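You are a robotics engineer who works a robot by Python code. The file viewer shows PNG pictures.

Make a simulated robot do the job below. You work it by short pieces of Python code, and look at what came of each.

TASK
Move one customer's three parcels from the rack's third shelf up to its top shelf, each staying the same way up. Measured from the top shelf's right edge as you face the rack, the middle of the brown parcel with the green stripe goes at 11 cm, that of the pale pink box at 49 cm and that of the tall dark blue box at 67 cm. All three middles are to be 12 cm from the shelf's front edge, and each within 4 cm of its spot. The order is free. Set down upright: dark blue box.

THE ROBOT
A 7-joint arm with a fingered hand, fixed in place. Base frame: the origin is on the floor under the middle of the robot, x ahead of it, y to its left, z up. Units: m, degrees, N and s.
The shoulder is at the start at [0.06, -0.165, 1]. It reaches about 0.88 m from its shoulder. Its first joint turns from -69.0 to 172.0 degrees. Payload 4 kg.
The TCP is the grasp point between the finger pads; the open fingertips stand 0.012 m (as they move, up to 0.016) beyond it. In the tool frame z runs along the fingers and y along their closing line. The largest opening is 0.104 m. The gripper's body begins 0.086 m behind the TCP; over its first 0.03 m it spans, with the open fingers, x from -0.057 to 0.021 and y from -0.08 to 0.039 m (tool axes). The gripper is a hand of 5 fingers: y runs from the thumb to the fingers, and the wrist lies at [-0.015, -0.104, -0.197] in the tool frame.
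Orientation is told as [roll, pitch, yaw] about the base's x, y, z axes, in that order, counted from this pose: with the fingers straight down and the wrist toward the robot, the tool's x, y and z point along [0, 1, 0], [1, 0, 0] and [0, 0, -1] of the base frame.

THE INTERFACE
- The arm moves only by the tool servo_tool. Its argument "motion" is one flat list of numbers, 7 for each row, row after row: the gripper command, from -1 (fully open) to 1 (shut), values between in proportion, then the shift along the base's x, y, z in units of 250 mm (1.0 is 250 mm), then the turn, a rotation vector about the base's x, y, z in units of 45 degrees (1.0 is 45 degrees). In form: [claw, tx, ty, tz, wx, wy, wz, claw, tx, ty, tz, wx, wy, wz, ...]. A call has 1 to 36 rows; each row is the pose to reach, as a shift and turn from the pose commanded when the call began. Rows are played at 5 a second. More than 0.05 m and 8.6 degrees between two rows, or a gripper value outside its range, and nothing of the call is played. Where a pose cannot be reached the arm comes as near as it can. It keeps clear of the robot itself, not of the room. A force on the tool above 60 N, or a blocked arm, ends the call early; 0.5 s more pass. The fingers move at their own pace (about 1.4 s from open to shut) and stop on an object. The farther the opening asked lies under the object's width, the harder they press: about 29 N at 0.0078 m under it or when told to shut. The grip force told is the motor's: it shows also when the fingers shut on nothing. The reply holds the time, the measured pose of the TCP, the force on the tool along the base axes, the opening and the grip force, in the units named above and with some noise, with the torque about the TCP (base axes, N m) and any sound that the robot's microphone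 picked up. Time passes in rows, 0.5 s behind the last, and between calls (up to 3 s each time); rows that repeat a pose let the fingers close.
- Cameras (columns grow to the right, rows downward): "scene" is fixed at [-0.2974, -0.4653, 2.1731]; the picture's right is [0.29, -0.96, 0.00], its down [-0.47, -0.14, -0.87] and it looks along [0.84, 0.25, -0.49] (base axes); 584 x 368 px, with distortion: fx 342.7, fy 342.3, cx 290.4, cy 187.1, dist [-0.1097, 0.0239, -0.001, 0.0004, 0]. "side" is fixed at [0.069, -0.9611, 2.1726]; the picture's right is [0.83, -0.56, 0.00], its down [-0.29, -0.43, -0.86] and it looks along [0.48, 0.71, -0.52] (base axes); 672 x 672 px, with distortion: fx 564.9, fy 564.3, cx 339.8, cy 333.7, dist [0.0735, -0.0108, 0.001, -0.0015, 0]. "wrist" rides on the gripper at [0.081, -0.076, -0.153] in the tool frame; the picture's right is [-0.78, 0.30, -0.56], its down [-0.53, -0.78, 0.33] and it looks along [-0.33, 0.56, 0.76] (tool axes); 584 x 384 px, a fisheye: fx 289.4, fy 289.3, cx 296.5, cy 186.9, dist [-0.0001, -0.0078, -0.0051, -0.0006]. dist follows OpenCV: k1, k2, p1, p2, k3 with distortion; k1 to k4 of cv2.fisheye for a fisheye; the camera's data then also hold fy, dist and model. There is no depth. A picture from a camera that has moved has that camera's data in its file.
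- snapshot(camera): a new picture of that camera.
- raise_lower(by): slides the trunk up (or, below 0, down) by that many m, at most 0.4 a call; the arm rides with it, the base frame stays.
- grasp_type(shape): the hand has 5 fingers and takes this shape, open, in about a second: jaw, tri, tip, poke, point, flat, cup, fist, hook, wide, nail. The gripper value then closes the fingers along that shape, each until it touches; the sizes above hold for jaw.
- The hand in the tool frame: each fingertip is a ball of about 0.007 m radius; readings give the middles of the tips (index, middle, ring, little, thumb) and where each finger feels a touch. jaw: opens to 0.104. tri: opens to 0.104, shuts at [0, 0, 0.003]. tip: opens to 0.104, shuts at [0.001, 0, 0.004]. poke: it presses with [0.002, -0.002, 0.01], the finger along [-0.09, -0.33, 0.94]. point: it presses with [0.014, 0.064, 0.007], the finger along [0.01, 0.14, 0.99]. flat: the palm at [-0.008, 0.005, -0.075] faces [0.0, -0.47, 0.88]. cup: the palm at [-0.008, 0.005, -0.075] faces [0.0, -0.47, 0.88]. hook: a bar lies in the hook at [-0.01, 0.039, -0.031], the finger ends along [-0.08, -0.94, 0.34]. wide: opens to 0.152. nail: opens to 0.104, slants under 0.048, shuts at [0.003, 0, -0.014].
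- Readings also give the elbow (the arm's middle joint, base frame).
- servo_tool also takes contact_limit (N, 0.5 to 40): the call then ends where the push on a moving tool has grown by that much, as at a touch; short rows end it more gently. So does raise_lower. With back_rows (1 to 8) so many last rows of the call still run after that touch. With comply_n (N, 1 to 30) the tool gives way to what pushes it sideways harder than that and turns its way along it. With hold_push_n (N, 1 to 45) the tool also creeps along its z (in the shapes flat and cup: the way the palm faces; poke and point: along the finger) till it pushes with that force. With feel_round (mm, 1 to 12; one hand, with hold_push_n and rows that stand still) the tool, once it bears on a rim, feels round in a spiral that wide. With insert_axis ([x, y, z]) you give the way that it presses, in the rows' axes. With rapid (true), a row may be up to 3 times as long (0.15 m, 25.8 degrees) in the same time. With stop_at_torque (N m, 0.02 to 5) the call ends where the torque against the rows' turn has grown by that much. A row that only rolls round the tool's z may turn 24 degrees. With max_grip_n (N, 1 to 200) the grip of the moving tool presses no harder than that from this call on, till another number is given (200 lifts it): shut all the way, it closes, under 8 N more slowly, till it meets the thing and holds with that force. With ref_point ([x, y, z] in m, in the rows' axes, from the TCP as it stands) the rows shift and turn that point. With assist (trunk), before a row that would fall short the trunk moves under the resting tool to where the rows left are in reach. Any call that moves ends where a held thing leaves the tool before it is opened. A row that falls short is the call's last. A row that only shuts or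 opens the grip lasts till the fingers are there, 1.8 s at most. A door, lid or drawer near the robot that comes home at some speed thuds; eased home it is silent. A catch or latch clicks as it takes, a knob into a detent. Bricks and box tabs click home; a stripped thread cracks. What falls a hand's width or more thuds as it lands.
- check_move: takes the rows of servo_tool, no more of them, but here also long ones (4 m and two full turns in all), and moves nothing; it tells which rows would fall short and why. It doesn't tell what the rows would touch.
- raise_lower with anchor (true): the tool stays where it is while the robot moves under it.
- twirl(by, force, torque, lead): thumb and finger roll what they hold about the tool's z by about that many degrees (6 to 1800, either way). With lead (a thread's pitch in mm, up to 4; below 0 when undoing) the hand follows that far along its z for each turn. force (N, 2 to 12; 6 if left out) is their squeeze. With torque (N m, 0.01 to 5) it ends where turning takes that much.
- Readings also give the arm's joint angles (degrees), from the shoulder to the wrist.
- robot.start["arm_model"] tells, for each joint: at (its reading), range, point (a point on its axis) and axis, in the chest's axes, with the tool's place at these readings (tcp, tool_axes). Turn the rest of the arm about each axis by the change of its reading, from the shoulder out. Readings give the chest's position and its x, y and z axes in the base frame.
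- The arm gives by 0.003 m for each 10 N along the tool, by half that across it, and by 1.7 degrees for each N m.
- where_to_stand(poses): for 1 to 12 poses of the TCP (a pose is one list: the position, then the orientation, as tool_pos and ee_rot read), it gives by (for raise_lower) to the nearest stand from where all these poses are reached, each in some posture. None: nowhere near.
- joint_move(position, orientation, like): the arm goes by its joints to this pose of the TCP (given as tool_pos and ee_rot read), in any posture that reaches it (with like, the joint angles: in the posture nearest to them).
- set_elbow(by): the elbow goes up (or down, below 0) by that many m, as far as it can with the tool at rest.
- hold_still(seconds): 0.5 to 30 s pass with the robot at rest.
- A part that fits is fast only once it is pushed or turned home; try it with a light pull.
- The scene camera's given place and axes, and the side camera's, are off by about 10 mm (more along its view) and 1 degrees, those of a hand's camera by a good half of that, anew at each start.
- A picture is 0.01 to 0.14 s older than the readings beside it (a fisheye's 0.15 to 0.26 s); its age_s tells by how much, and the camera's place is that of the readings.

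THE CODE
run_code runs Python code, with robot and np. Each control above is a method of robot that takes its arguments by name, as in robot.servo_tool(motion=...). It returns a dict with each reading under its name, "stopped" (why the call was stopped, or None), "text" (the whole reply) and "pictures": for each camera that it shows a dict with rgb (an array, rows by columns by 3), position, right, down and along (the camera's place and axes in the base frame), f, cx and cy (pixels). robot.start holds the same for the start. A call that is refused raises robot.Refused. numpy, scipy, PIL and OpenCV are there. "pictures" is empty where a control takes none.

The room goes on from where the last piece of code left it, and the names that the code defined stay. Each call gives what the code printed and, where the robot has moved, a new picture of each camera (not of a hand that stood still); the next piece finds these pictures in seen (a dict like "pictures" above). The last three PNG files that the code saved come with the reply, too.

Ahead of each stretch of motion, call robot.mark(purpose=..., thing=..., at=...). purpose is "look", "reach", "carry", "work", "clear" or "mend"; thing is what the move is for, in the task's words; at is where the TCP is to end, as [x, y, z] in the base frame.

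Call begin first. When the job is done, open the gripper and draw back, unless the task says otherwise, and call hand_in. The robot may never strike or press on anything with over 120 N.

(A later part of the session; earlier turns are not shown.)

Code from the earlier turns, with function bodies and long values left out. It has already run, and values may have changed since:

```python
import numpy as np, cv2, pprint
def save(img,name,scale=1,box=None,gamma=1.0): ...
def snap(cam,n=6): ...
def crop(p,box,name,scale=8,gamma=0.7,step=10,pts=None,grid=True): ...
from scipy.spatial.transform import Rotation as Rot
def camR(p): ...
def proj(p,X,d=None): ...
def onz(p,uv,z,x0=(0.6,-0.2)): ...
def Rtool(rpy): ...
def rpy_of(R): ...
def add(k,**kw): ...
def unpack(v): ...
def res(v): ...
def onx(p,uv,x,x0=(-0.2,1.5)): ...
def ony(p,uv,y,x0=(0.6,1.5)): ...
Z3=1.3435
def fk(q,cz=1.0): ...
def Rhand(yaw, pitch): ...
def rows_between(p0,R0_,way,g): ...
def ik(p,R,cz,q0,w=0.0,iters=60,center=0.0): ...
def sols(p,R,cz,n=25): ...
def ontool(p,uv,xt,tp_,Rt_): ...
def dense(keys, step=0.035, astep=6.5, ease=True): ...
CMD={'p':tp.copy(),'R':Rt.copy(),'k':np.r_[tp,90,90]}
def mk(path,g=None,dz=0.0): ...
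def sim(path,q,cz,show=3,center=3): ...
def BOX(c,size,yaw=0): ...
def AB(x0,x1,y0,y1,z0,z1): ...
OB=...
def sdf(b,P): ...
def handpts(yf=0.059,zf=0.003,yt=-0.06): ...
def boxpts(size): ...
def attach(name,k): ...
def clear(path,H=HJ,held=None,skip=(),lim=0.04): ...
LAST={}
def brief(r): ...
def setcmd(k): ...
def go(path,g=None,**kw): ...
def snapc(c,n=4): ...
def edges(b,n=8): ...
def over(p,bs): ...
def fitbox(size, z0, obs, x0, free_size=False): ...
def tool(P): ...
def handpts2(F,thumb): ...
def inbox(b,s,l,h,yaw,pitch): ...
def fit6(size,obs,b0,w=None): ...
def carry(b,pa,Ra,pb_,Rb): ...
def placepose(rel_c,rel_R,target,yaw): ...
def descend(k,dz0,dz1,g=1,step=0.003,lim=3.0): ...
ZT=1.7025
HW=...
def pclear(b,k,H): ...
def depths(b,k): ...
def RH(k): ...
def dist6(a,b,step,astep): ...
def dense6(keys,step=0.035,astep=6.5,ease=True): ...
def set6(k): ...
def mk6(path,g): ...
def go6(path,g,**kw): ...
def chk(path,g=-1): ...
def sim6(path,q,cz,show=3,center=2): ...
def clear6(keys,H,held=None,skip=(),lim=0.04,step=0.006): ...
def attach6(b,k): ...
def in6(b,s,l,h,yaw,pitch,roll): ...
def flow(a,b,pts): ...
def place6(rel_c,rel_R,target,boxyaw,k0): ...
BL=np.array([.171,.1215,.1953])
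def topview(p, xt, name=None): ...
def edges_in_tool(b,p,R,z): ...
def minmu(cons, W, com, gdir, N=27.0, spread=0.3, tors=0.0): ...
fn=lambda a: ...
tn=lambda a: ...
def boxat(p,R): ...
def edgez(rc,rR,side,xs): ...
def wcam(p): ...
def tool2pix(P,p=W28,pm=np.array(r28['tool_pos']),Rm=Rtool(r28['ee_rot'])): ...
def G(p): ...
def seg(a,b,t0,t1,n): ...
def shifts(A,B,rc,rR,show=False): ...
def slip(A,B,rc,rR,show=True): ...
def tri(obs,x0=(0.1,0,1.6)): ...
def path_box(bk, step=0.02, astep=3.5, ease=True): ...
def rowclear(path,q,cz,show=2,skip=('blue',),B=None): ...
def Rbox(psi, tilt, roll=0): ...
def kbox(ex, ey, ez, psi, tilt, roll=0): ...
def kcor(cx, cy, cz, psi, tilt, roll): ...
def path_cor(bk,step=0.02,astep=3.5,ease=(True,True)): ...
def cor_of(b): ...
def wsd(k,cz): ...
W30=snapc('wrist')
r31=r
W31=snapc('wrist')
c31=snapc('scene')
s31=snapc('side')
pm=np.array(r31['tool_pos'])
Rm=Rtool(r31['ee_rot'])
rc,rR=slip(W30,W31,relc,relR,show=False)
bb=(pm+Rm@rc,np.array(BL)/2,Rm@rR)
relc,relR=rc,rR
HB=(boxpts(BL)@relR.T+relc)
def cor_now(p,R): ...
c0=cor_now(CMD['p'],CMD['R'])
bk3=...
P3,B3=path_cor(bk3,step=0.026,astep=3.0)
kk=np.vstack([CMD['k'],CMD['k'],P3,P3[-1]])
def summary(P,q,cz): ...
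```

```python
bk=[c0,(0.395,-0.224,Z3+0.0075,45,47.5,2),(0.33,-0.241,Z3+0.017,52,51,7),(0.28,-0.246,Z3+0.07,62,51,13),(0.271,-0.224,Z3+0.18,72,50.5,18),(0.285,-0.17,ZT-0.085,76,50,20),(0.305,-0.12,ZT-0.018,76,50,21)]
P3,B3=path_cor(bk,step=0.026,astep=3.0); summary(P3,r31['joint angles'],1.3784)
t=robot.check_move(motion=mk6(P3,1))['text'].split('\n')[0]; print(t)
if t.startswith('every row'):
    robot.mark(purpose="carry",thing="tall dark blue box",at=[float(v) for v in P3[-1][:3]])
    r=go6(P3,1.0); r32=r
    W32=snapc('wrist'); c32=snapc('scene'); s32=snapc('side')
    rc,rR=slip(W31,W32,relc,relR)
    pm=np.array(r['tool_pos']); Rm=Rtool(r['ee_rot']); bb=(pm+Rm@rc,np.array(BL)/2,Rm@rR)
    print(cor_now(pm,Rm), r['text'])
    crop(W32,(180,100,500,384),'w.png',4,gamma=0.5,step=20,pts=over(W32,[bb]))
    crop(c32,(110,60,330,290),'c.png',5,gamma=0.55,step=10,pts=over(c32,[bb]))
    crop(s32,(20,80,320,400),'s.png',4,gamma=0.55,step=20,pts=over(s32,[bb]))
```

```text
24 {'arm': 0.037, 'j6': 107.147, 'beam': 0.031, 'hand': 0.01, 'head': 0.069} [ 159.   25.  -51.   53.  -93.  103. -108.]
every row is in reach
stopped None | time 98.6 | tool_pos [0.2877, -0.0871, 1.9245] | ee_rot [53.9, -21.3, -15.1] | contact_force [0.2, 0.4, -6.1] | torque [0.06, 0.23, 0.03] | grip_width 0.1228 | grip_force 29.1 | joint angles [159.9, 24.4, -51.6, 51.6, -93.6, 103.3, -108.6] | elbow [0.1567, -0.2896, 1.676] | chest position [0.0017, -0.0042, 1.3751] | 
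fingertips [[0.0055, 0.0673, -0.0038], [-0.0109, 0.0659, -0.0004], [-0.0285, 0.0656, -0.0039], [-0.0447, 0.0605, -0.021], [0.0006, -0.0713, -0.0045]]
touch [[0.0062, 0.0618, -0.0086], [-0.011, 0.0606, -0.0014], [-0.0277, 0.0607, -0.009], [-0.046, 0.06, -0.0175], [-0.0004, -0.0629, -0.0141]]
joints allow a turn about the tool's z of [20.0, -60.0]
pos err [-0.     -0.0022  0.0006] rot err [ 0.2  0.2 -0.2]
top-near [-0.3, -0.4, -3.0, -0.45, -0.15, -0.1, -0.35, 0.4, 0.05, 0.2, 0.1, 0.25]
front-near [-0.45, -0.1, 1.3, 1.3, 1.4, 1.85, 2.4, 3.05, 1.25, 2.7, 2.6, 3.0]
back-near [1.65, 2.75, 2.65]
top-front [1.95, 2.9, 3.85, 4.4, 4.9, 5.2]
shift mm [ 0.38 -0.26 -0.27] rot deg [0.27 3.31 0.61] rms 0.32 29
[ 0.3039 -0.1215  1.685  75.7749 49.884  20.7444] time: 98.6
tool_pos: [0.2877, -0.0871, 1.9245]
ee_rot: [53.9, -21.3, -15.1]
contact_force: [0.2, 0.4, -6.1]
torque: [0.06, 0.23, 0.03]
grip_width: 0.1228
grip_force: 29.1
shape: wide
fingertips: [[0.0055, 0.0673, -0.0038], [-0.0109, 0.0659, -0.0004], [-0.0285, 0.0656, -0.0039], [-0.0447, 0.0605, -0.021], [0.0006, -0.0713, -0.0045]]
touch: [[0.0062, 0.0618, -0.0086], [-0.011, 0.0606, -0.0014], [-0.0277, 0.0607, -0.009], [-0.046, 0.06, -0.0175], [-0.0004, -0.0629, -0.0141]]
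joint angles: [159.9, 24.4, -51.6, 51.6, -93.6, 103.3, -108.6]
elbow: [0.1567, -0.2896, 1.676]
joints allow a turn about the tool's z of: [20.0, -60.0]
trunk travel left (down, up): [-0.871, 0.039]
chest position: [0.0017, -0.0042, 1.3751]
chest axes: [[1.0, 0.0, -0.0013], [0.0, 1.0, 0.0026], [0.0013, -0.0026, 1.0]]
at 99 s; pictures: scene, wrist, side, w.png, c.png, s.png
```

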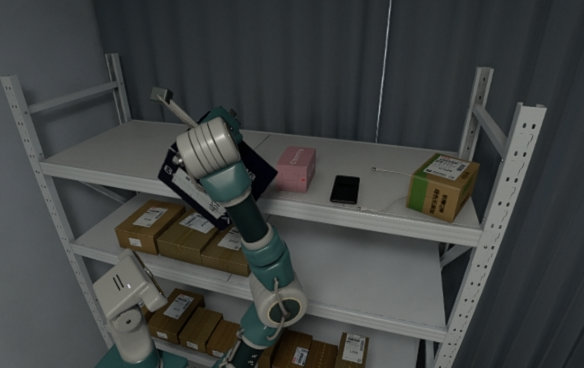

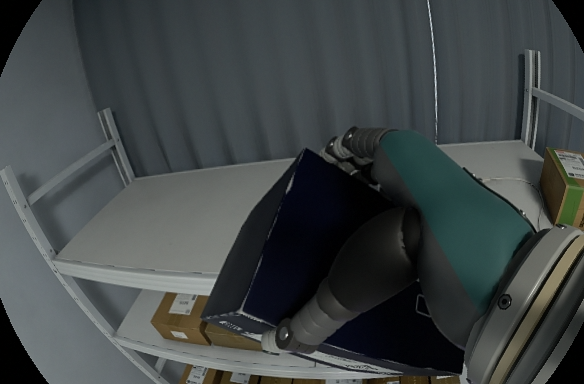

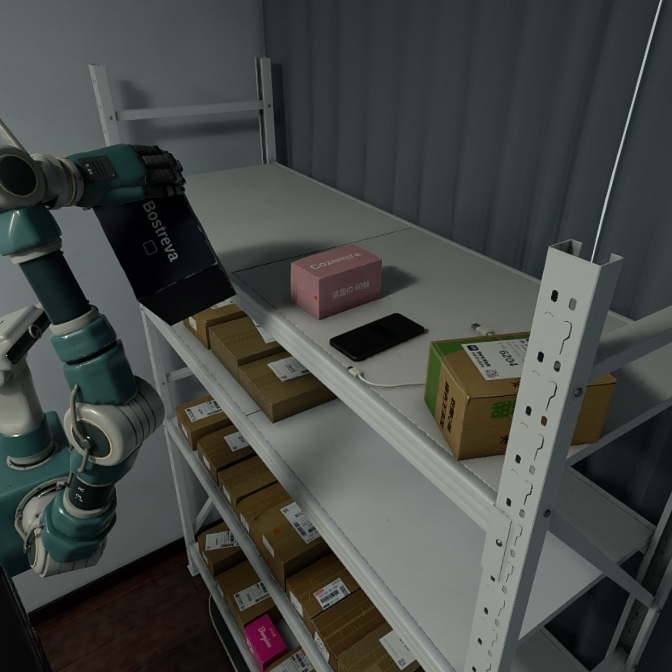

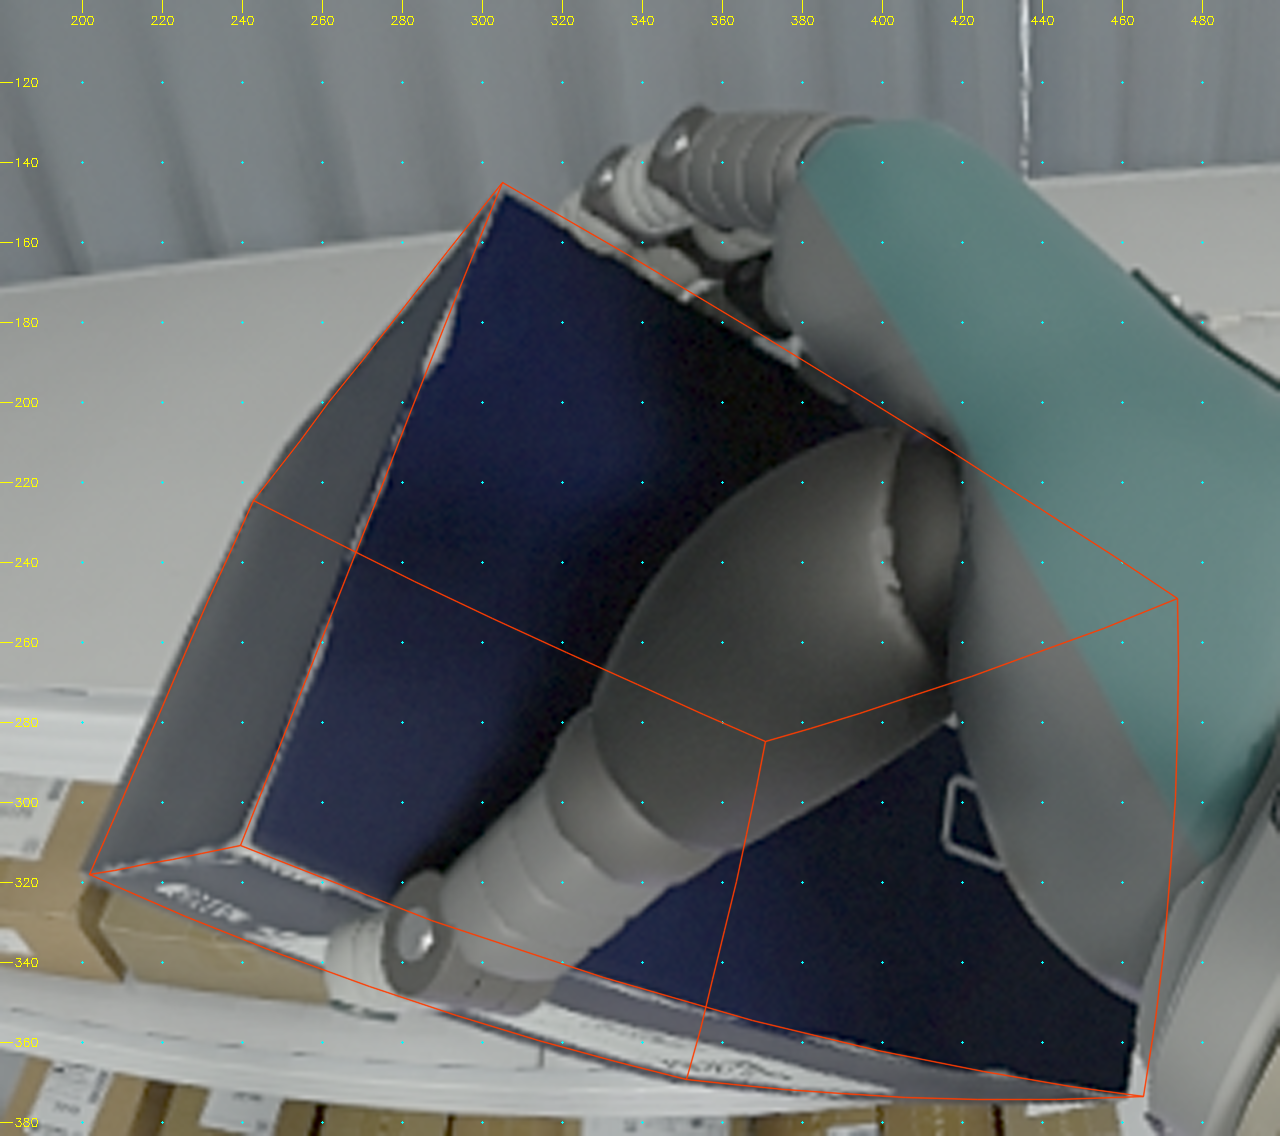

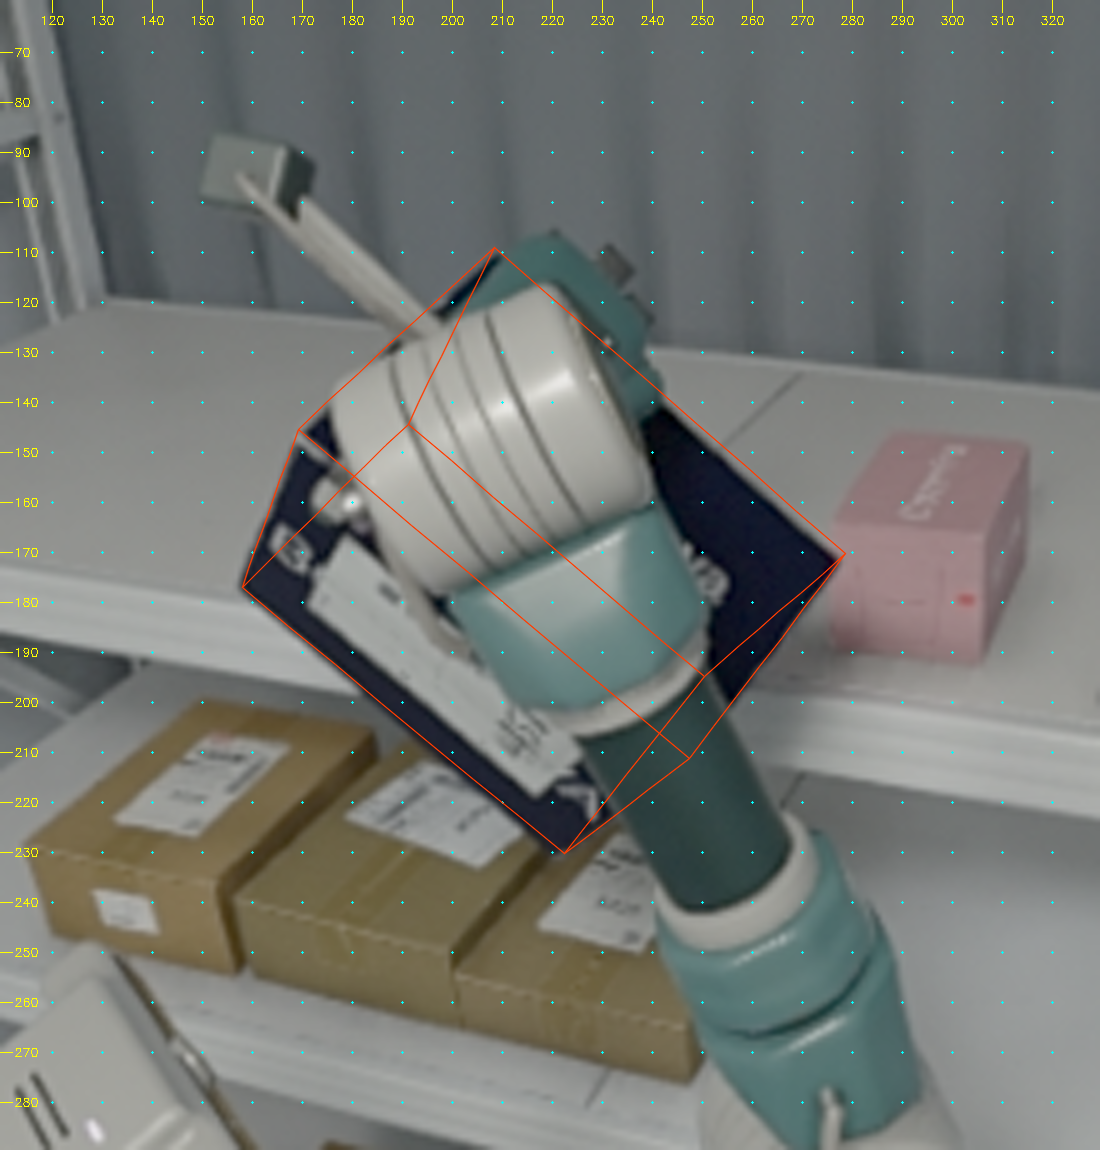

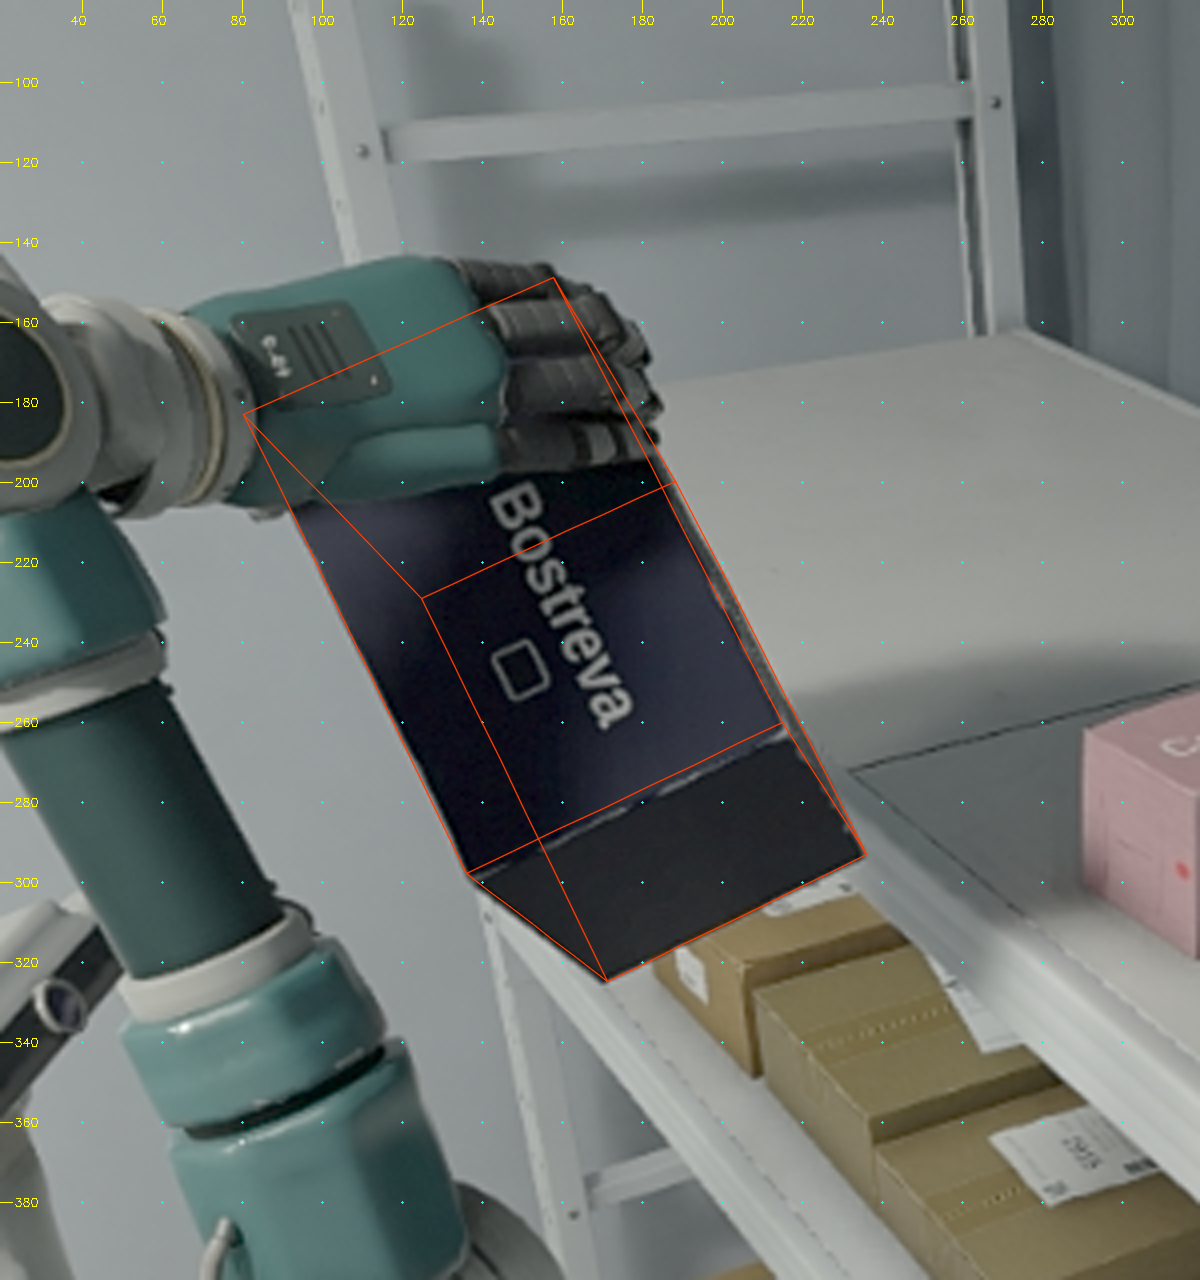

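```python
obs=[(W32,(-1,-1,1),np.array([305,146.8])),(W32,(-1,1,1),np.array([240.5,311.3])),(W32,(1,1,1),np.array([202,318.])),
     (s32,(1,1,-1),np.array([171,325.])),(s32,(1,-1,-1),np.array([235.5,293.])),(s32,(-1,-1,-1),np.array([216.5,262.5])),(s32,(-1,1,-1),np.array([136,299.])),
     (c32,(1,1,-1),np.array([222.3,230.])),(c32,(-1,-1,-1),np.array([277.5,171.])),(c32,(1,1,1),np.array([158,176.5]))]
b32=fit6(BL,obs,bb)
print('slip-model',(bb[0]-pm)@Rm,'fit',(b32[0]-pm)@Rm,Rot.from_matrix((Rm.T@b32[2])@rR.T).as_rotvec(degrees=True))
relc,relR=(b32[0]-pm)@Rm,Rm.T@b32[2]; HB=(boxpts(BL)@relR.T+relc)
print(cor_now(pm,Rm),cor_now(CMD['p'],CMD['R']))
print('back',edgez(relc,relR,-1,[0.006,-0.011,-0.028,-0.043]),'front',edgez(relc,relR,1,[0]))
for psi in (70,76,82):
  u=np.array([np.cos(np.radians(psi)),np.sin(np.radians(psi))]); v=np.array([-u[1],u[0]])
  for C in ((0.570,-0.029),(0.560,-0.036),(0.553,-0.04)):
    c=np.array(C)+u*BL[0]/2+v*BL[1]/2
    print(psi,C,c.round(3),[round(float(wsd(kcor(*c,ZT+0.006,psi,45,ro),1.411)),3) for ro in (20,23,26)])
  k=kcor(*c,ZT,psi,0,0); W=HW[:,:3]@RH(k).T+k[:3]; print('  hand-pink',(sdf(OB['pink'],W)-HW[:,3]).min().round(3),'box-pink',sdf(OB['pink'],HB@RH(k).T+k[:3]).min().round(3))
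```

```text
c [ 0.3204 -0.0978  1.8252] rpy [-27.7  42.6  56. ] res [ 0.5 -0.  -0.1 -0.  -0.7  0.   0.4  0.   0.7  0.6 -1.1 -1.   0.6 -0.1 -0.5  0.5  0.9  0.2 -0.4  0.5]
slip-model [-0.0854 -0.0038  0.0585] fit [-0.0859 -0.0041  0.0604] [0.0125 0.4224 0.1611]
[ 0.3052 -0.1052  1.6829 75.5879 46.0744 20.0052] [ 0.3062 -0.1037  1.6824 75.8111 46.189  20.2611]
back [array([ 0.006 ,  0.0593, -0.0091]), array([-0.011 ,  0.0591, -0.012 ]), array([-0.028 ,  0.059 , -0.0149]), array([-0.043 ,  0.0589, -0.0175])] front [array([ 0.    , -0.0622, -0.013 ])]
70 (0.57, -0.029) [0.542 0.072] [0.673, 0.66, 0.647]
70 (0.56, -0.036) [0.532 0.065] [0.667, 0.655, 0.642]
70 (0.553, -0.04) [0.525 0.061] [0.663, 0.651, 0.639]
  hand-pink 0.021 box-pink 0.029
76 (0.57, -0.029) [0.532 0.069] [0.668, 0.655, 0.642]
76 (0.56, -0.036) [0.522 0.062] [0.663, 0.65, 0.636]
76 (0.553, -0.04) [0.515 0.058] [0.659, 0.646, 0.633]
  hand-pink 0.02 box-pink 0.032
82 (0.57, -0.029) [0.522 0.064] [0.666, 0.652, 0.638]
82 (0.56, -0.036) [0.512 0.057] [0.661, 0.647, 0.633]
82 (0.553, -0.04) [0.505 0.053] [0.657, 0.644, 0.63]
  hand-pink 0.017 box-pink 0.036
at 99 s; pictures: none, as the robot has not moved
```

```python
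kend=kcor(0.525,0.064,ZT+0.007,78,45.5,24)
robot.mark(purpose="carry",thing="tall dark blue box",at=[float(v) for v in kend[:3]])
r=robot.raise_lower(by=0.037); LAST['r']=r; brief(r); print(r['text'])
dz=r['tool_pos'][2]-r32['tool_pos'][2]; print('dz',dz)
k=CMD['k'].copy(); k[2]+=0.037 if abs(dz-0.037)<0.002 else dz; set6(k)
c0=cor_now(CMD['p'],CMD['R']); print(c0)
bk=[c0,(0.37,-0.05,ZT+0.019,76.5,46.2,22),(0.455,0.014,ZT+0.016,77.5,46,23.5),(0.525,0.064,ZT+0.007,78,45.5,24)]
P4,B4=path_cor(bk,step=0.026,astep=3.0); q4=rowclear(P4,r['joint angles'],r['chest position'][2],B=B4,show=2)
t=robot.check_move(motion=mk6(P4,1))['text'].split('\n')[0]; print(t)
if t.startswith('every row') and abs(dz-0.037)<0.004 and r['stopped'] is None:
    r=go6(P4,1.0); r33=r
    W33=snapc('wrist'); c33=snapc('scene'); s33=snapc('side')
    rc,rR=slip(W32,W33,relc,relR)
    pm=np.array(r['tool_pos']); Rm=Rtool(r['ee_rot']); bb=(pm+Rm@rc,np.array(BL)/2,Rm@rR)
    print(cor_now(pm,Rm))
    crop(W33,(180,100,500,384),'w.png',4,gamma=0.5,step=20,pts=over(W33,[bb]))
    crop(c33,(150,60,330,220),'c.png',6,gamma=0.55,step=10,pts=over(c33,[bb]))
    crop(s33,(120,80,400,330),'s.png',4,gamma=0.55,step=20,pts=over(s33,[bb]))
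```

```text
stopped None | time 99.7 | tool_pos [0.29, -0.0872, 1.9599] | ee_rot [53.9, -21.3, -15.1] | contact_force [-0.7, -0.1, -7.4] | torque [0.05, 0.25, 0.02] | grip_width 0.1228 | grip_force 29.6 | joint angles [160.3, 24.8, -53.1, 51.7, -92.4, 102.6, -108.6] | elbow [0.1562, -0.2926, 1.7119] | chest position [0.0028, -0.0037, 1.4119] | 
fingertips [[0.0055, 0.0673, -0.0038], [-0.0112, 0.0661, 0.0006], [-0.0275, 0.0654, -0.003], [-0.0447, 0.0605, -0.021], [0.0006, -0.0713, -0.0045]]
touch [[0.0063, 0.0616, -0.0073], [-0.0106, 0.0605, -0.0006], [-0.0281, 0.0608, -0.0089], [-0.0454, 0.0601, -0.0168], [0.0, -0.0633, -0.0144]]
time: 99.7
tool_pos: [0.29, -0.0872, 1.9599]
ee_rot: [53.9, -21.3, -15.1]
contact_force: [-0.7, -0.1, -7.4]
torque: [0.05, 0.25, 0.02]
grip_width: 0.1228
grip_force: 29.6
shape: wide
fingertips: [[0.0055, 0.0673, -0.0038], [-0.0112, 0.0661, 0.0006], [-0.0275, 0.0654, -0.003], [-0.0447, 0.0605, -0.021], [0.0006, -0.0713, -0.0045]]
touch: [[0.0063, 0.0616, -0.0073], [-0.0106, 0.0605, -0.0006], [-0.0281, 0.0608, -0.0089], [-0.0454, 0.0601, -0.0168], [0.0, -0.0633, -0.0144]]
joint angles: [160.3, 24.8, -53.1, 51.7, -92.4, 102.6, -108.6]
elbow: [0.1562, -0.2926, 1.7119]
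trunk travel left (down, up): [-0.908, 0.002]
chest position: [0.0028, -0.0037, 1.4119]
chest axes: [[1.0, 0.0, -0.0016], [0.0, 1.0, 0.0027], [0.0016, -0.0027, 1.0]]
dz 0.035399999999999876
[ 0.3062 -0.1037  1.7194 75.8111 46.189  20.2611]
0 [ 0.311 -0.1    1.72  75.859 46.191 20.406] [ 0.292 -0.081  1.961 60.022 33.292] [ 160.   25.  -53.   52.  -93.  102. -109.] ws 0.612 el [ 0.16 -0.29  1.71] {} 
2 [ 0.337 -0.077  1.721 76.134 46.198 21.173] [ 0.314 -0.058  1.962 59.81  33.086] [ 158.   23.  -54.   51.  -94.   99. -109.] ws 0.612 el [ 0.17 -0.28  1.71] {} 
4 [ 0.375 -0.046  1.721 76.552 46.199 22.099] [ 0.348 -0.026  1.962 59.653 32.822] [ 156.   19.  -55.   50.  -95.   94. -109.] ws 0.615 el [ 0.18 -0.26  1.71] {} 
6 [ 0.413 -0.017  1.721 77.038 46.135 22.891] [ 0.384  0.004  1.961 59.689 32.532] [ 153.   16.  -56.   47.  -97.   89. -110.] ws 0.620 el [ 0.2  -0.24  1.71] {'b-topbeam': 0.032, 'b-top': 0.03, 'a-head': 0.032} 
8 [ 0.453  0.012  1.719 77.48  46.008 23.477] [ 0.42   0.033  1.959 59.849 32.245] [ 151.   12.  -57.   43.  -98.   85. -112.] ws 0.629 el [ 0.21 -0.22  1.71] {'b-topbeam': 0.018, 'b-top': 0.016, 'a-head': 0.021} 
10 [ 0.492  0.041  1.715 77.799 45.782 23.833] [ 0.458  0.061  1.954 60.085 31.94 ] [ 150.    7.  -58.   37.  -99.   80. -115.] ws 0.639 el [ 0.22 -0.19  1.71] {'b-topbeam': 0.026, 'b-top': 0.012, 'a-head': 0.009} 
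12 [ 0.52   0.061  1.71  77.974 45.546 23.985] [ 0.485  0.079  1.95  60.307 31.687] [ 149.    3.  -58.   31. -100.   76. -118.] ws 0.647 el [ 0.23 -0.16  1.71] {'b-top': 0.008, 'a-head': 0.001} 
13 [ 0.525  0.064  1.709 78.    45.5   24.   ] [ 0.49   0.083  1.949 60.351 31.643] [ 149.    2.  -58.   29. -100.   76. -119.] ws 0.649 el [ 0.23 -0.16  1.71] {'b-top': 0.007, 'a-head': -0.001} 
every row is in reach
stopped None | time 103.7 | tool_pos [0.4907, 0.0791, 1.9486] | ee_rot [54.8, -25.3, -13.0] | contact_force [0.3, -0.4, -7.2] | torque [0.06, 0.28, 0.02] | grip_width 0.1209 | grip_force 29.1 | joint angles [148.6, 3.1, -59.0, 31.7, -99.6, 75.9, -116.8] | elbow [0.2295, -0.1678, 1.708] | chest position [0.0042, -0.0031, 1.4117] | 
fingertips [[0.0063, 0.0654, -0.0029], [-0.0112, 0.0661, 0.0006], [-0.0275, 0.0654, -0.003], [-0.0447, 0.0605, -0.021], [0.0003, -0.0713, -0.004]]
touch [[0.0061, 0.0618, -0.0081], [-0.0104, 0.0609, 0.0011], [-0.0281, 0.0606, -0.0088], [-0.0451, 0.0605, -0.0164], [0.001, -0.0642, -0.0131]]
joints allow a turn about the tool's z of [10.0, -50.0]
pos err [ 0.0009 -0.0035 -0.0005] rot err [ 0.2 -0.1 -0.2]
top-near [0.65, 0.7, 0.45, 0.7, 0.65, 0.7, 0.75, 0.7, 0.8, 0.85, 0.9, 0.9]
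front-near [0.35, 0.3, 0.55, 0.95, 0.5, 0.65, 0.75, 0.8, 0.65, 0.6, 0.85, 0.7]
back-near [1.1, 1.0, 2.05]
top-front [0.2, 0.05, -0.05, -0.2, -0.2, -7.0]
shift mm [ 0.3  -0.26  0.49] rot deg [0.4  0.32 0.21] rms 0.16 32
[ 0.5261  0.0614  1.7089 77.7298 45.2363 24.0151]
at 104 s; pictures: scene, wrist, side, w.png, c.png, s.png
```

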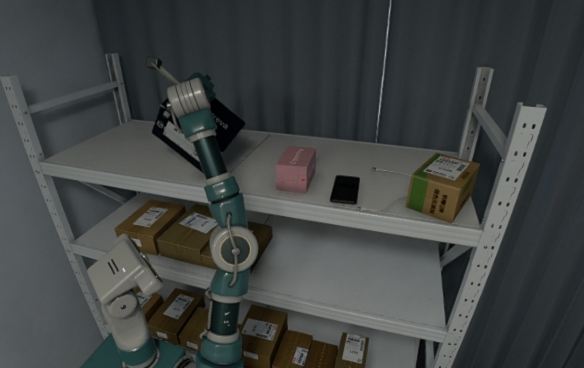

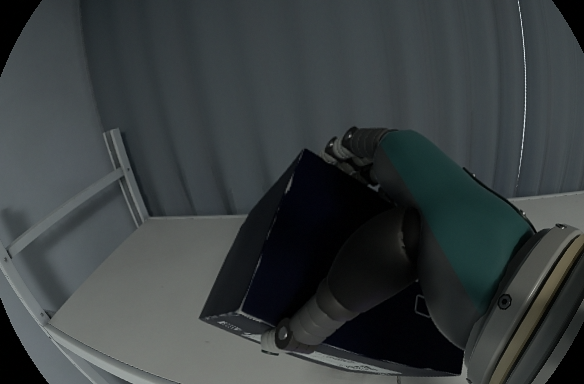

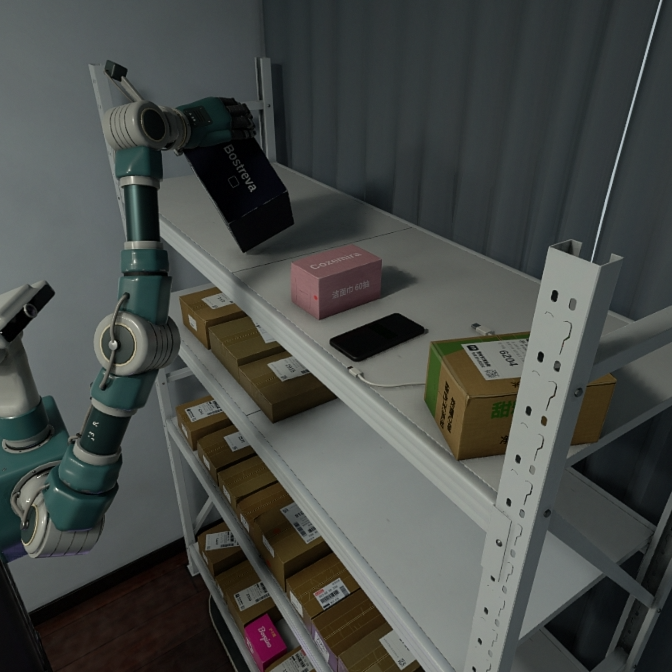

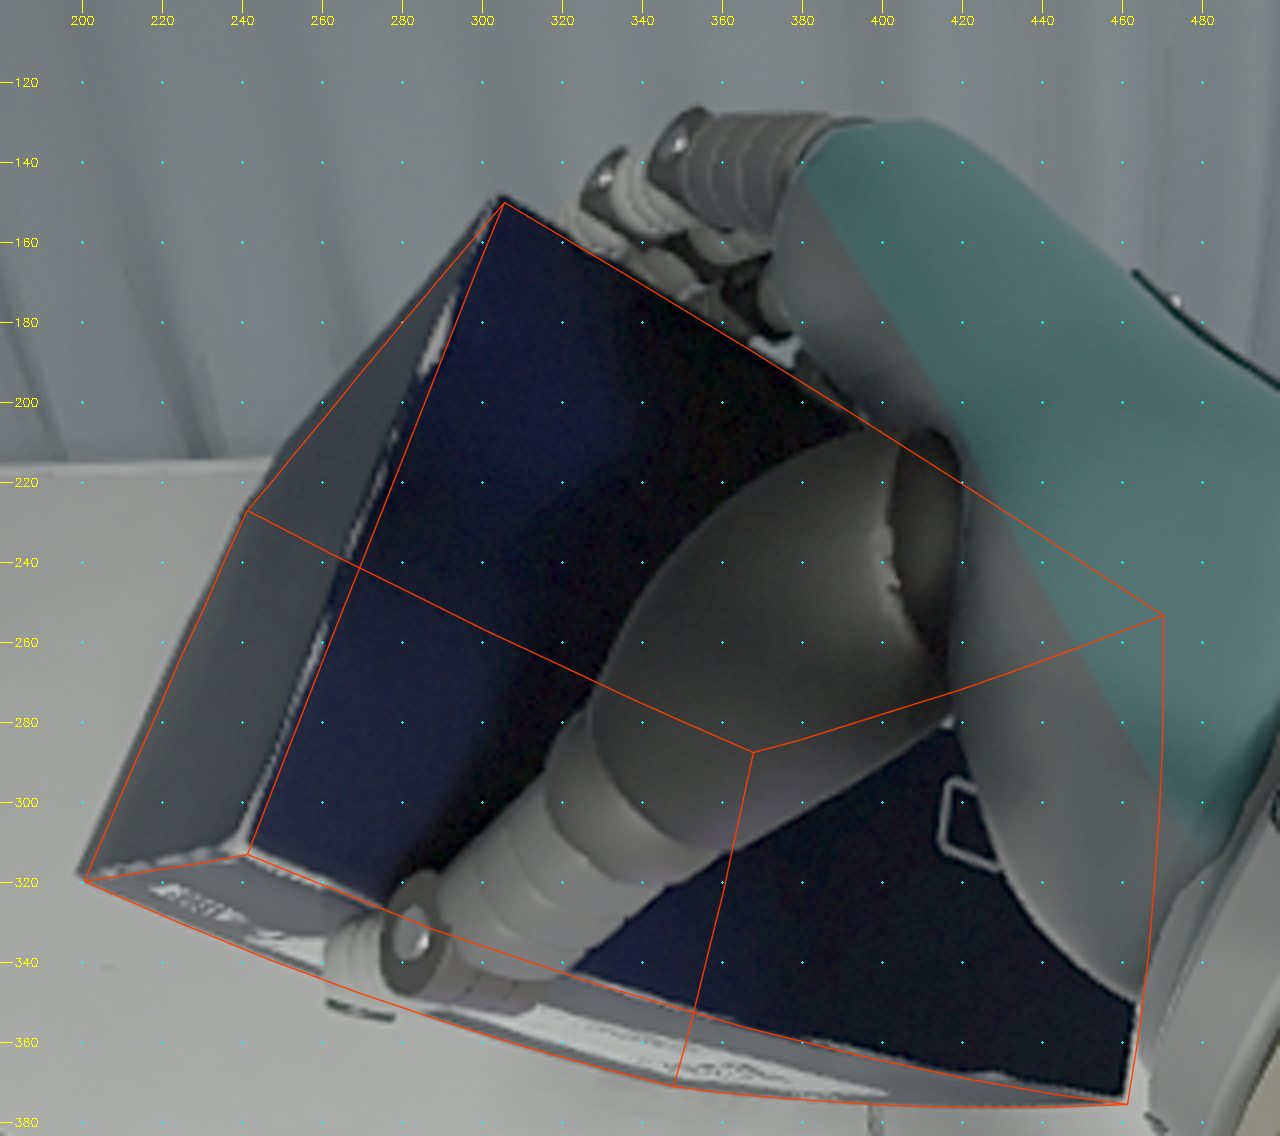

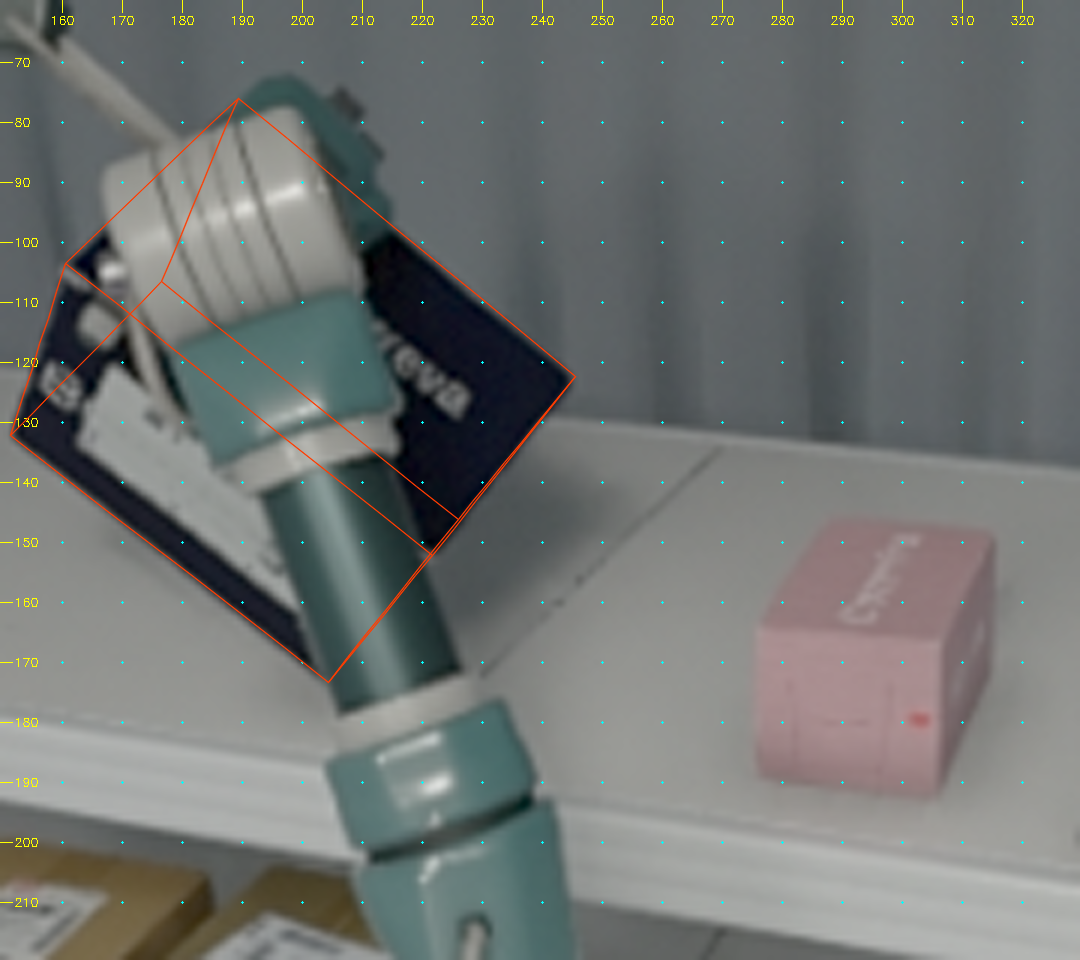

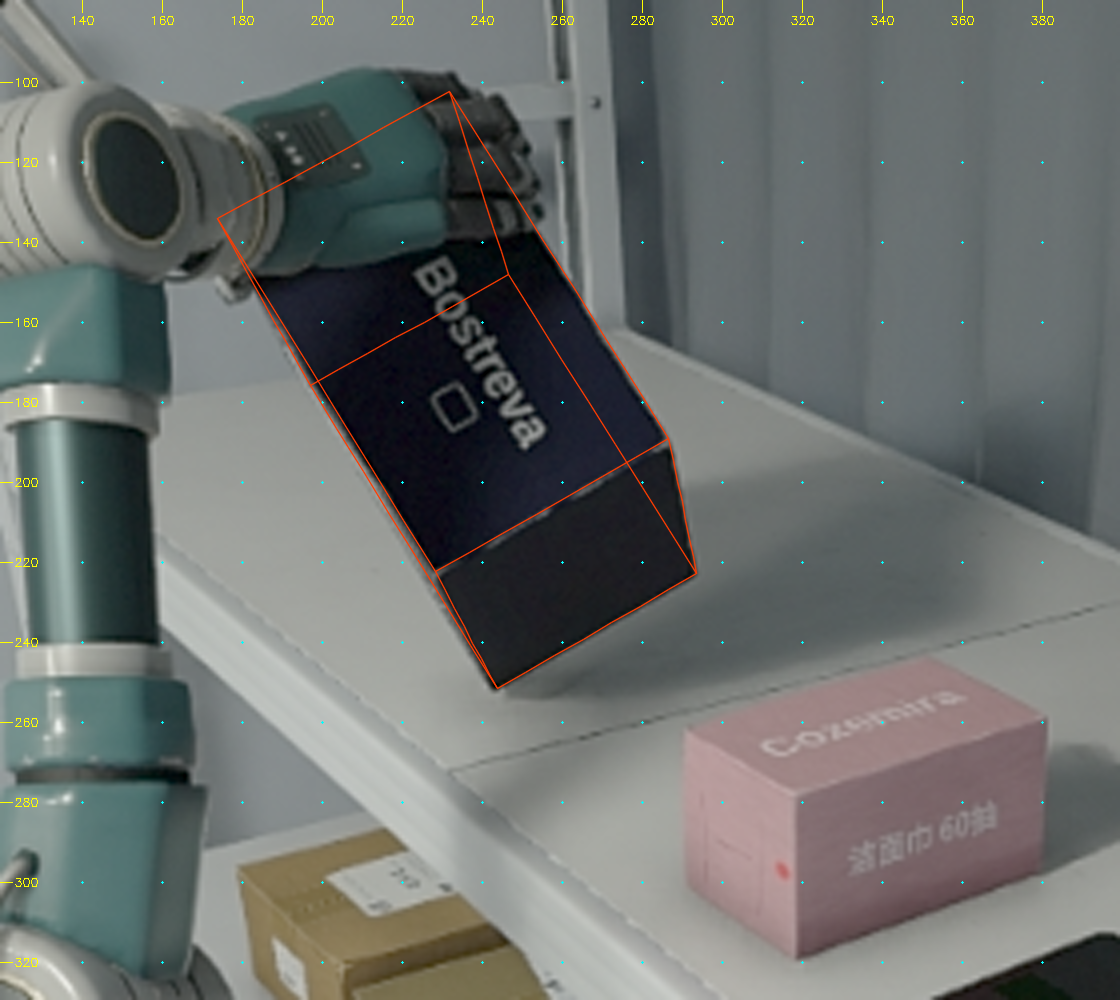

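```python
relc,relR=rc,rR; HB=(boxpts(BL)@relR.T+relc)
k0=CMD['k'].copy(); path=[k0-np.array([0,0,d,0,0,0]) for d in (0.003,0.005,0.007,0.009,0.011)]
robot.mark(purpose="carry",thing="tall dark blue box",at=[float(v) for v in path[2][:3]])
r=go6(path,1.0,contact_limit=3.5); r34=r; print(r['text'])
pm=np.array(r['tool_pos']); Rm=Rtool(r['ee_rot']); print(cor_now(pm,Rm))
```

```text
stopped stopped in row 4: the force on the tool changed by as much as was asked; the commanded pose now lies on the row's line, as far along as the tool got | time 105.0 | tool_pos [0.4902, 0.081, 1.9442] | ee_rot [54.6, -25.3, -13.0] | contact_force [0.3, -0.2, -5.3] | torque [0.03, 0.28, -0.02] | grip_width 0.1209 | grip_force 29.6 | joint angles [147.9, 4.2, -59.2, 34.4, -99.7, 76.1, -115.4] | elbow [0.2291, -0.1716, 1.7059] | chest position [0.0024, -0.0026, 1.4128] | 
fingertips [[0.0063, 0.0654, -0.0029], [-0.0112, 0.0661, 0.0006], [-0.0275, 0.0654, -0.003], [-0.0447, 0.0605, -0.021], [0.0006, -0.0705, -0.0042]]
touch [[0.0065, 0.0626, -0.0084], [-0.0104, 0.0609, 0.0], [-0.0274, 0.0619, -0.0096], [-0.0451, 0.06, -0.0169], [-0.0008, -0.0643, -0.0127]]
joints allow a turn about the tool's z of [10.0, -50.0]
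stopped in row 4 the force on the tool changed by as much as was asked; the commanded pose now lies on the row's line, as far along as the tool got
pos err [ 0.0004 -0.0016  0.0061] rot err [ 0.1 -0.  -0.2]
time: 105.0
tool_pos: [0.4902, 0.081, 1.9442]
ee_rot: [54.6, -25.3, -13.0]
contact_force: [0.3, -0.2, -5.3]
torque: [0.03, 0.28, -0.02]
grip_width: 0.1209
grip_force: 29.6
shape: wide
fingertips: [[0.0063, 0.0654, -0.0029], [-0.0112, 0.0661, 0.0006], [-0.0275, 0.0654, -0.003], [-0.0447, 0.0605, -0.021], [0.0006, -0.0705, -0.0042]]
touch: [[0.0065, 0.0626, -0.0084], [-0.0104, 0.0609, 0.0], [-0.0274, 0.0619, -0.0096], [-0.0451, 0.06, -0.0169], [-0.0008, -0.0643, -0.0127]]
joint angles: [147.9, 4.2, -59.2, 34.4, -99.7, 76.1, -115.4]
elbow: [0.2291, -0.1716, 1.7059]
joints allow a turn about the tool's z of: [10.0, -50.0]
trunk travel left (down, up): [-0.907, 0.003]
chest position: [0.0024, -0.0026, 1.4128]
chest axes: [[1.0, 0.0, -0.0023], [0.0, 1.0, 0.001], [0.0023, -0.001, 1.0]]
stopped in row 4: the force on the tool changed by as much as was asked; the commanded pose now lies on the row's line, as far along as the tool got
[ 0.5239  0.0645  1.7041 77.9558 45.2063 23.6146]
at 105 s; pictures: scene, wrist, side
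```

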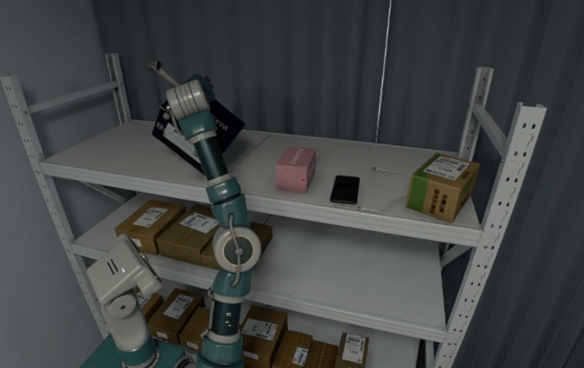

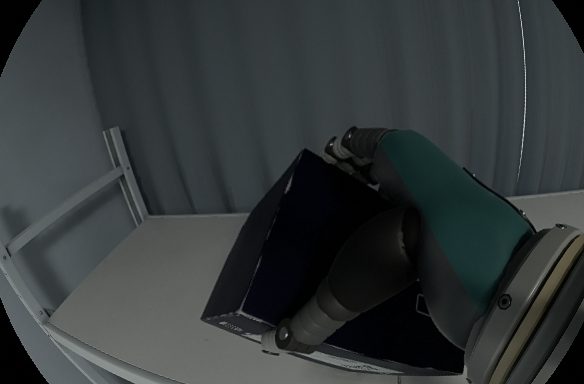

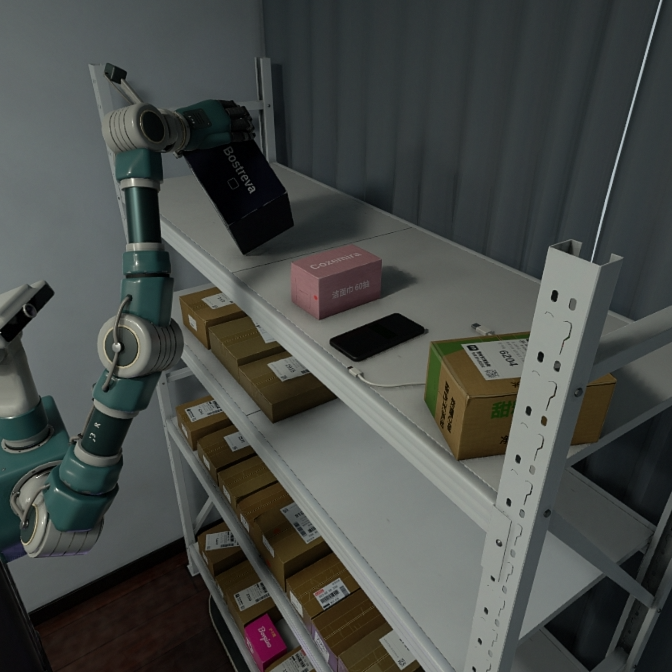

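```python
k=k0.copy(); k[2]=1.9440; set6(k)
W34=snapc('wrist'); rc,rR=slip(W33,W34,relc,relR); relc,relR=rc,rR; HB=(boxpts(BL)@relR.T+relc)
c0=cor_now(CMD['p'],CMD['R']); print(c0,cor_now(pm,Rm))
cx,cy=c0[:2]; zc=c0[2]-0.001
bk=[c0,(cx,cy,zc,78,37,22),(cx,cy,zc,78,25,16),(cx,cy,zc,78,13,6.5),(cx,cy,zc,78,5,1),(cx,cy,zc,78,0,0)]
P5,B5=path_cor(bk,step=0.02,astep=3.3); q5=rowclear(P5,r34['joint angles'],1.4128,B=B5,show=1); chk(P5,1)
print(boxat(P5[-1][:3],RH(P5[-1]))[0])
```

```text
top-near [0.25, 0.25, 0.05, 0.15, 0.2, 0.1, 0.05, -0.1, -0.1, -0.1, -0.2, -0.25]
front-near [-0.05, -0.2, -0.6, -0.8, -0.65, -0.7, -0.9, -1.0, -0.95, -0.65, -1.35, -0.9]
back-near [-0.6, -0.55, -0.75]
top-front [-0.3, -0.5, -0.6, -0.75, -0.8, -1.1]
shift mm [ 0.15  0.13 -0.3 ] rot deg [ 0.18 -0.43 -0.2 ] rms 0.11 33
[ 0.5232  0.0638  1.7043 78.5006 45.8137 23.6549] [ 0.5236  0.0623  1.7045 78.226  45.7482 23.6682]
0 [ 0.523  0.064  1.704 78.437 44.989 23.578] [ 0.489  0.079  1.944 60.803 30.948] [ 147.    5.  -59.   36. -100.   75. -115.] ws 0.641 el [ 0.24 -0.18  1.7 ] {'b-top': 0.002, 'a-head': 0.01} 
1 [ 0.523  0.064  1.704 78.297 43.184 23.345] [ 0.489  0.072  1.944 61.795 29.433] [ 146.    7.  -58.   39.  -99.   75. -113.] ws 0.636 el [ 0.24 -0.19  1.7 ] {'b-top': 0.001, 'a-head': 0.019} 
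2 [ 0.523  0.064  1.704 78.109 40.428 22.838] [ 0.489  0.061  1.944 63.318 27.129] [ 144.   10.  -58.   43.  -99.   74. -110.] ws 0.628 el [ 0.25 -0.21  1.69] {'b-top': 0.001, 'a-head': 0.03} 
3 [ 0.523  0.064  1.703 78.001 37.263 22.071] [ 0.49   0.047  1.943 65.117 24.472] [ 142.   14.  -57.   47.  -99.   73. -108.] ws 0.621 el [ 0.26 -0.23  1.68] {'b-top': 0.001} 
4 [ 0.523  0.064  1.703 78.    34.213 21.048] [ 0.492  0.034  1.942 66.918 21.909] [ 140.   16.  -56.   50.  -98.   71. -106.] ws 0.614 el [ 0.26 -0.24  1.68] {'b-top': 0.001} 
5 [ 0.523  0.064  1.703 78.    31.296 19.691] [ 0.495  0.021  1.941 68.621 19.459] [ 138.   18.  -54.   52.  -97.   70. -104.] ws 0.610 el [ 0.27 -0.26  1.67] {'b-top': 0.001} 
6 [ 0.523  0.064  1.703 78.    28.485 18.126] [ 0.5    0.009  1.939 70.175 17.063] [ 137.   20.  -53.   54.  -97.   69. -102.] ws 0.606 el [ 0.27 -0.27  1.66] {'b-top': 0.001} 
7 [ 0.523  0.064  1.703 78.    25.734 16.455] [ 0.506 -0.003  1.936 71.556 14.664] [ 135.   22.  -52.   56.  -96.   68. -101.] ws 0.603 el [ 0.28 -0.28  1.65] {'b-top': 0.001} 
8 [ 0.523  0.064  1.703 78.    23.047 14.685] [ 0.511 -0.015  1.932 72.762 12.269] [133.  24. -52.  57. -95.  67. -99.] ws 0.599 el [ 0.28 -0.29  1.64] {'b-top': 0.001} 
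9 [ 0.523  0.064  1.703 78.    20.508 12.708] [ 0.518 -0.027  1.929 73.791  9.973] [131.  25. -51.  58. -94.  67. -97.] ws 0.597 el [ 0.29 -0.3   1.63] {'b-top': 0.001} 
10 [ 0.523  0.064  1.703 78.    18.053 10.628] [ 0.525 -0.037  1.924 74.635  7.71 ] [130.  27. -50.  59. -94.  66. -95.] ws 0.594 el [ 0.29 -0.3   1.62] {'b-top': 0.001} 
11 [ 0.523  0.064  1.703 78.    15.6    8.544] [ 0.531 -0.048  1.919 75.298  5.405] [128.  28. -49.  60. -93.  65. -93.] ws 0.591 el [ 0.29 -0.31  1.61] {'b-top': 0.001} 
12 [ 0.523  0.064  1.703 78.    13.072  6.553] [ 0.537 -0.059  1.912 75.784  2.986] [126.  30. -49.  62. -93.  64. -91.] ws 0.587 el [ 0.3  -0.32  1.6 ] {'b-top': 0.001} 
13 [ 0.523  0.064  1.703 78.    10.56   4.543] [ 0.543 -0.069  1.906 76.092  0.559] [124.  31. -48.  64. -92.  63. -88.] ws 0.582 el [ 0.3  -0.33  1.59] {'b-top': 0.001} 
14 [ 0.523  0.064  1.703 78.     8.026  2.559] [ 0.548 -0.079  1.898 76.225 -1.905] [122.  33. -47.  66. -92.  61. -86.] ws 0.577 el [ 0.3  -0.34  1.58] {'b-topbeam': 0.032, 'b-top': 0.001} 
15 [ 0.523  0.064  1.703 78.     5.19   1.061] [ 0.551 -0.089  1.89  76.223 -4.692] [120.  35. -47.  69. -92.  60. -82.] ws 0.568 el [ 0.3  -0.35  1.57] {'b-topbeam': 0.025, 'b-top': 0.001} 
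16 [ 0.523  0.064  1.703 78.     2.548  0.359] [ 0.552 -0.098  1.882 76.173 -7.311] [117.  38. -46.  72. -93.  57. -79.] ws 0.558 el [ 0.3  -0.36  1.55] {'b-topbeam': 0.021, 'a-topbeam': 0.034, 'b-top': 0.001, 'a-top': 0.034, 'h-pink': 0.029} 
17 [ 0.523  0.064  1.703 78.     0.801  0.073] [ 0.552 -0.103  1.877 76.131 -9.047] [116.  39. -46.  74. -93.  56. -77.] ws 0.550 el [ 0.3  -0.37  1.55] {'b-topbeam': 0.018, 'a-topbeam': 0.032, 'b-top': 0.001, 'a-top': 0.031, 'h-pink': 0.021} 
18 [ 0.523  0.064  1.703 78.    -0.     0.   ] [ 0.551 -0.106  1.875 76.115 -9.846] [115.  40. -45.  75. -93.  55. -77.] ws 0.547 el [ 0.3  -0.37  1.54] {'b-topbeam': 0.018, 'a-topbeam': 0.03, 'b-top': 0.001, 'a-top': 0.029, 'h-pink': 0.018} 
19 every row is in reach
[ 0.5649 -0.0324  1.8009]
at 105 s; pictures: scene, wrist, side
```

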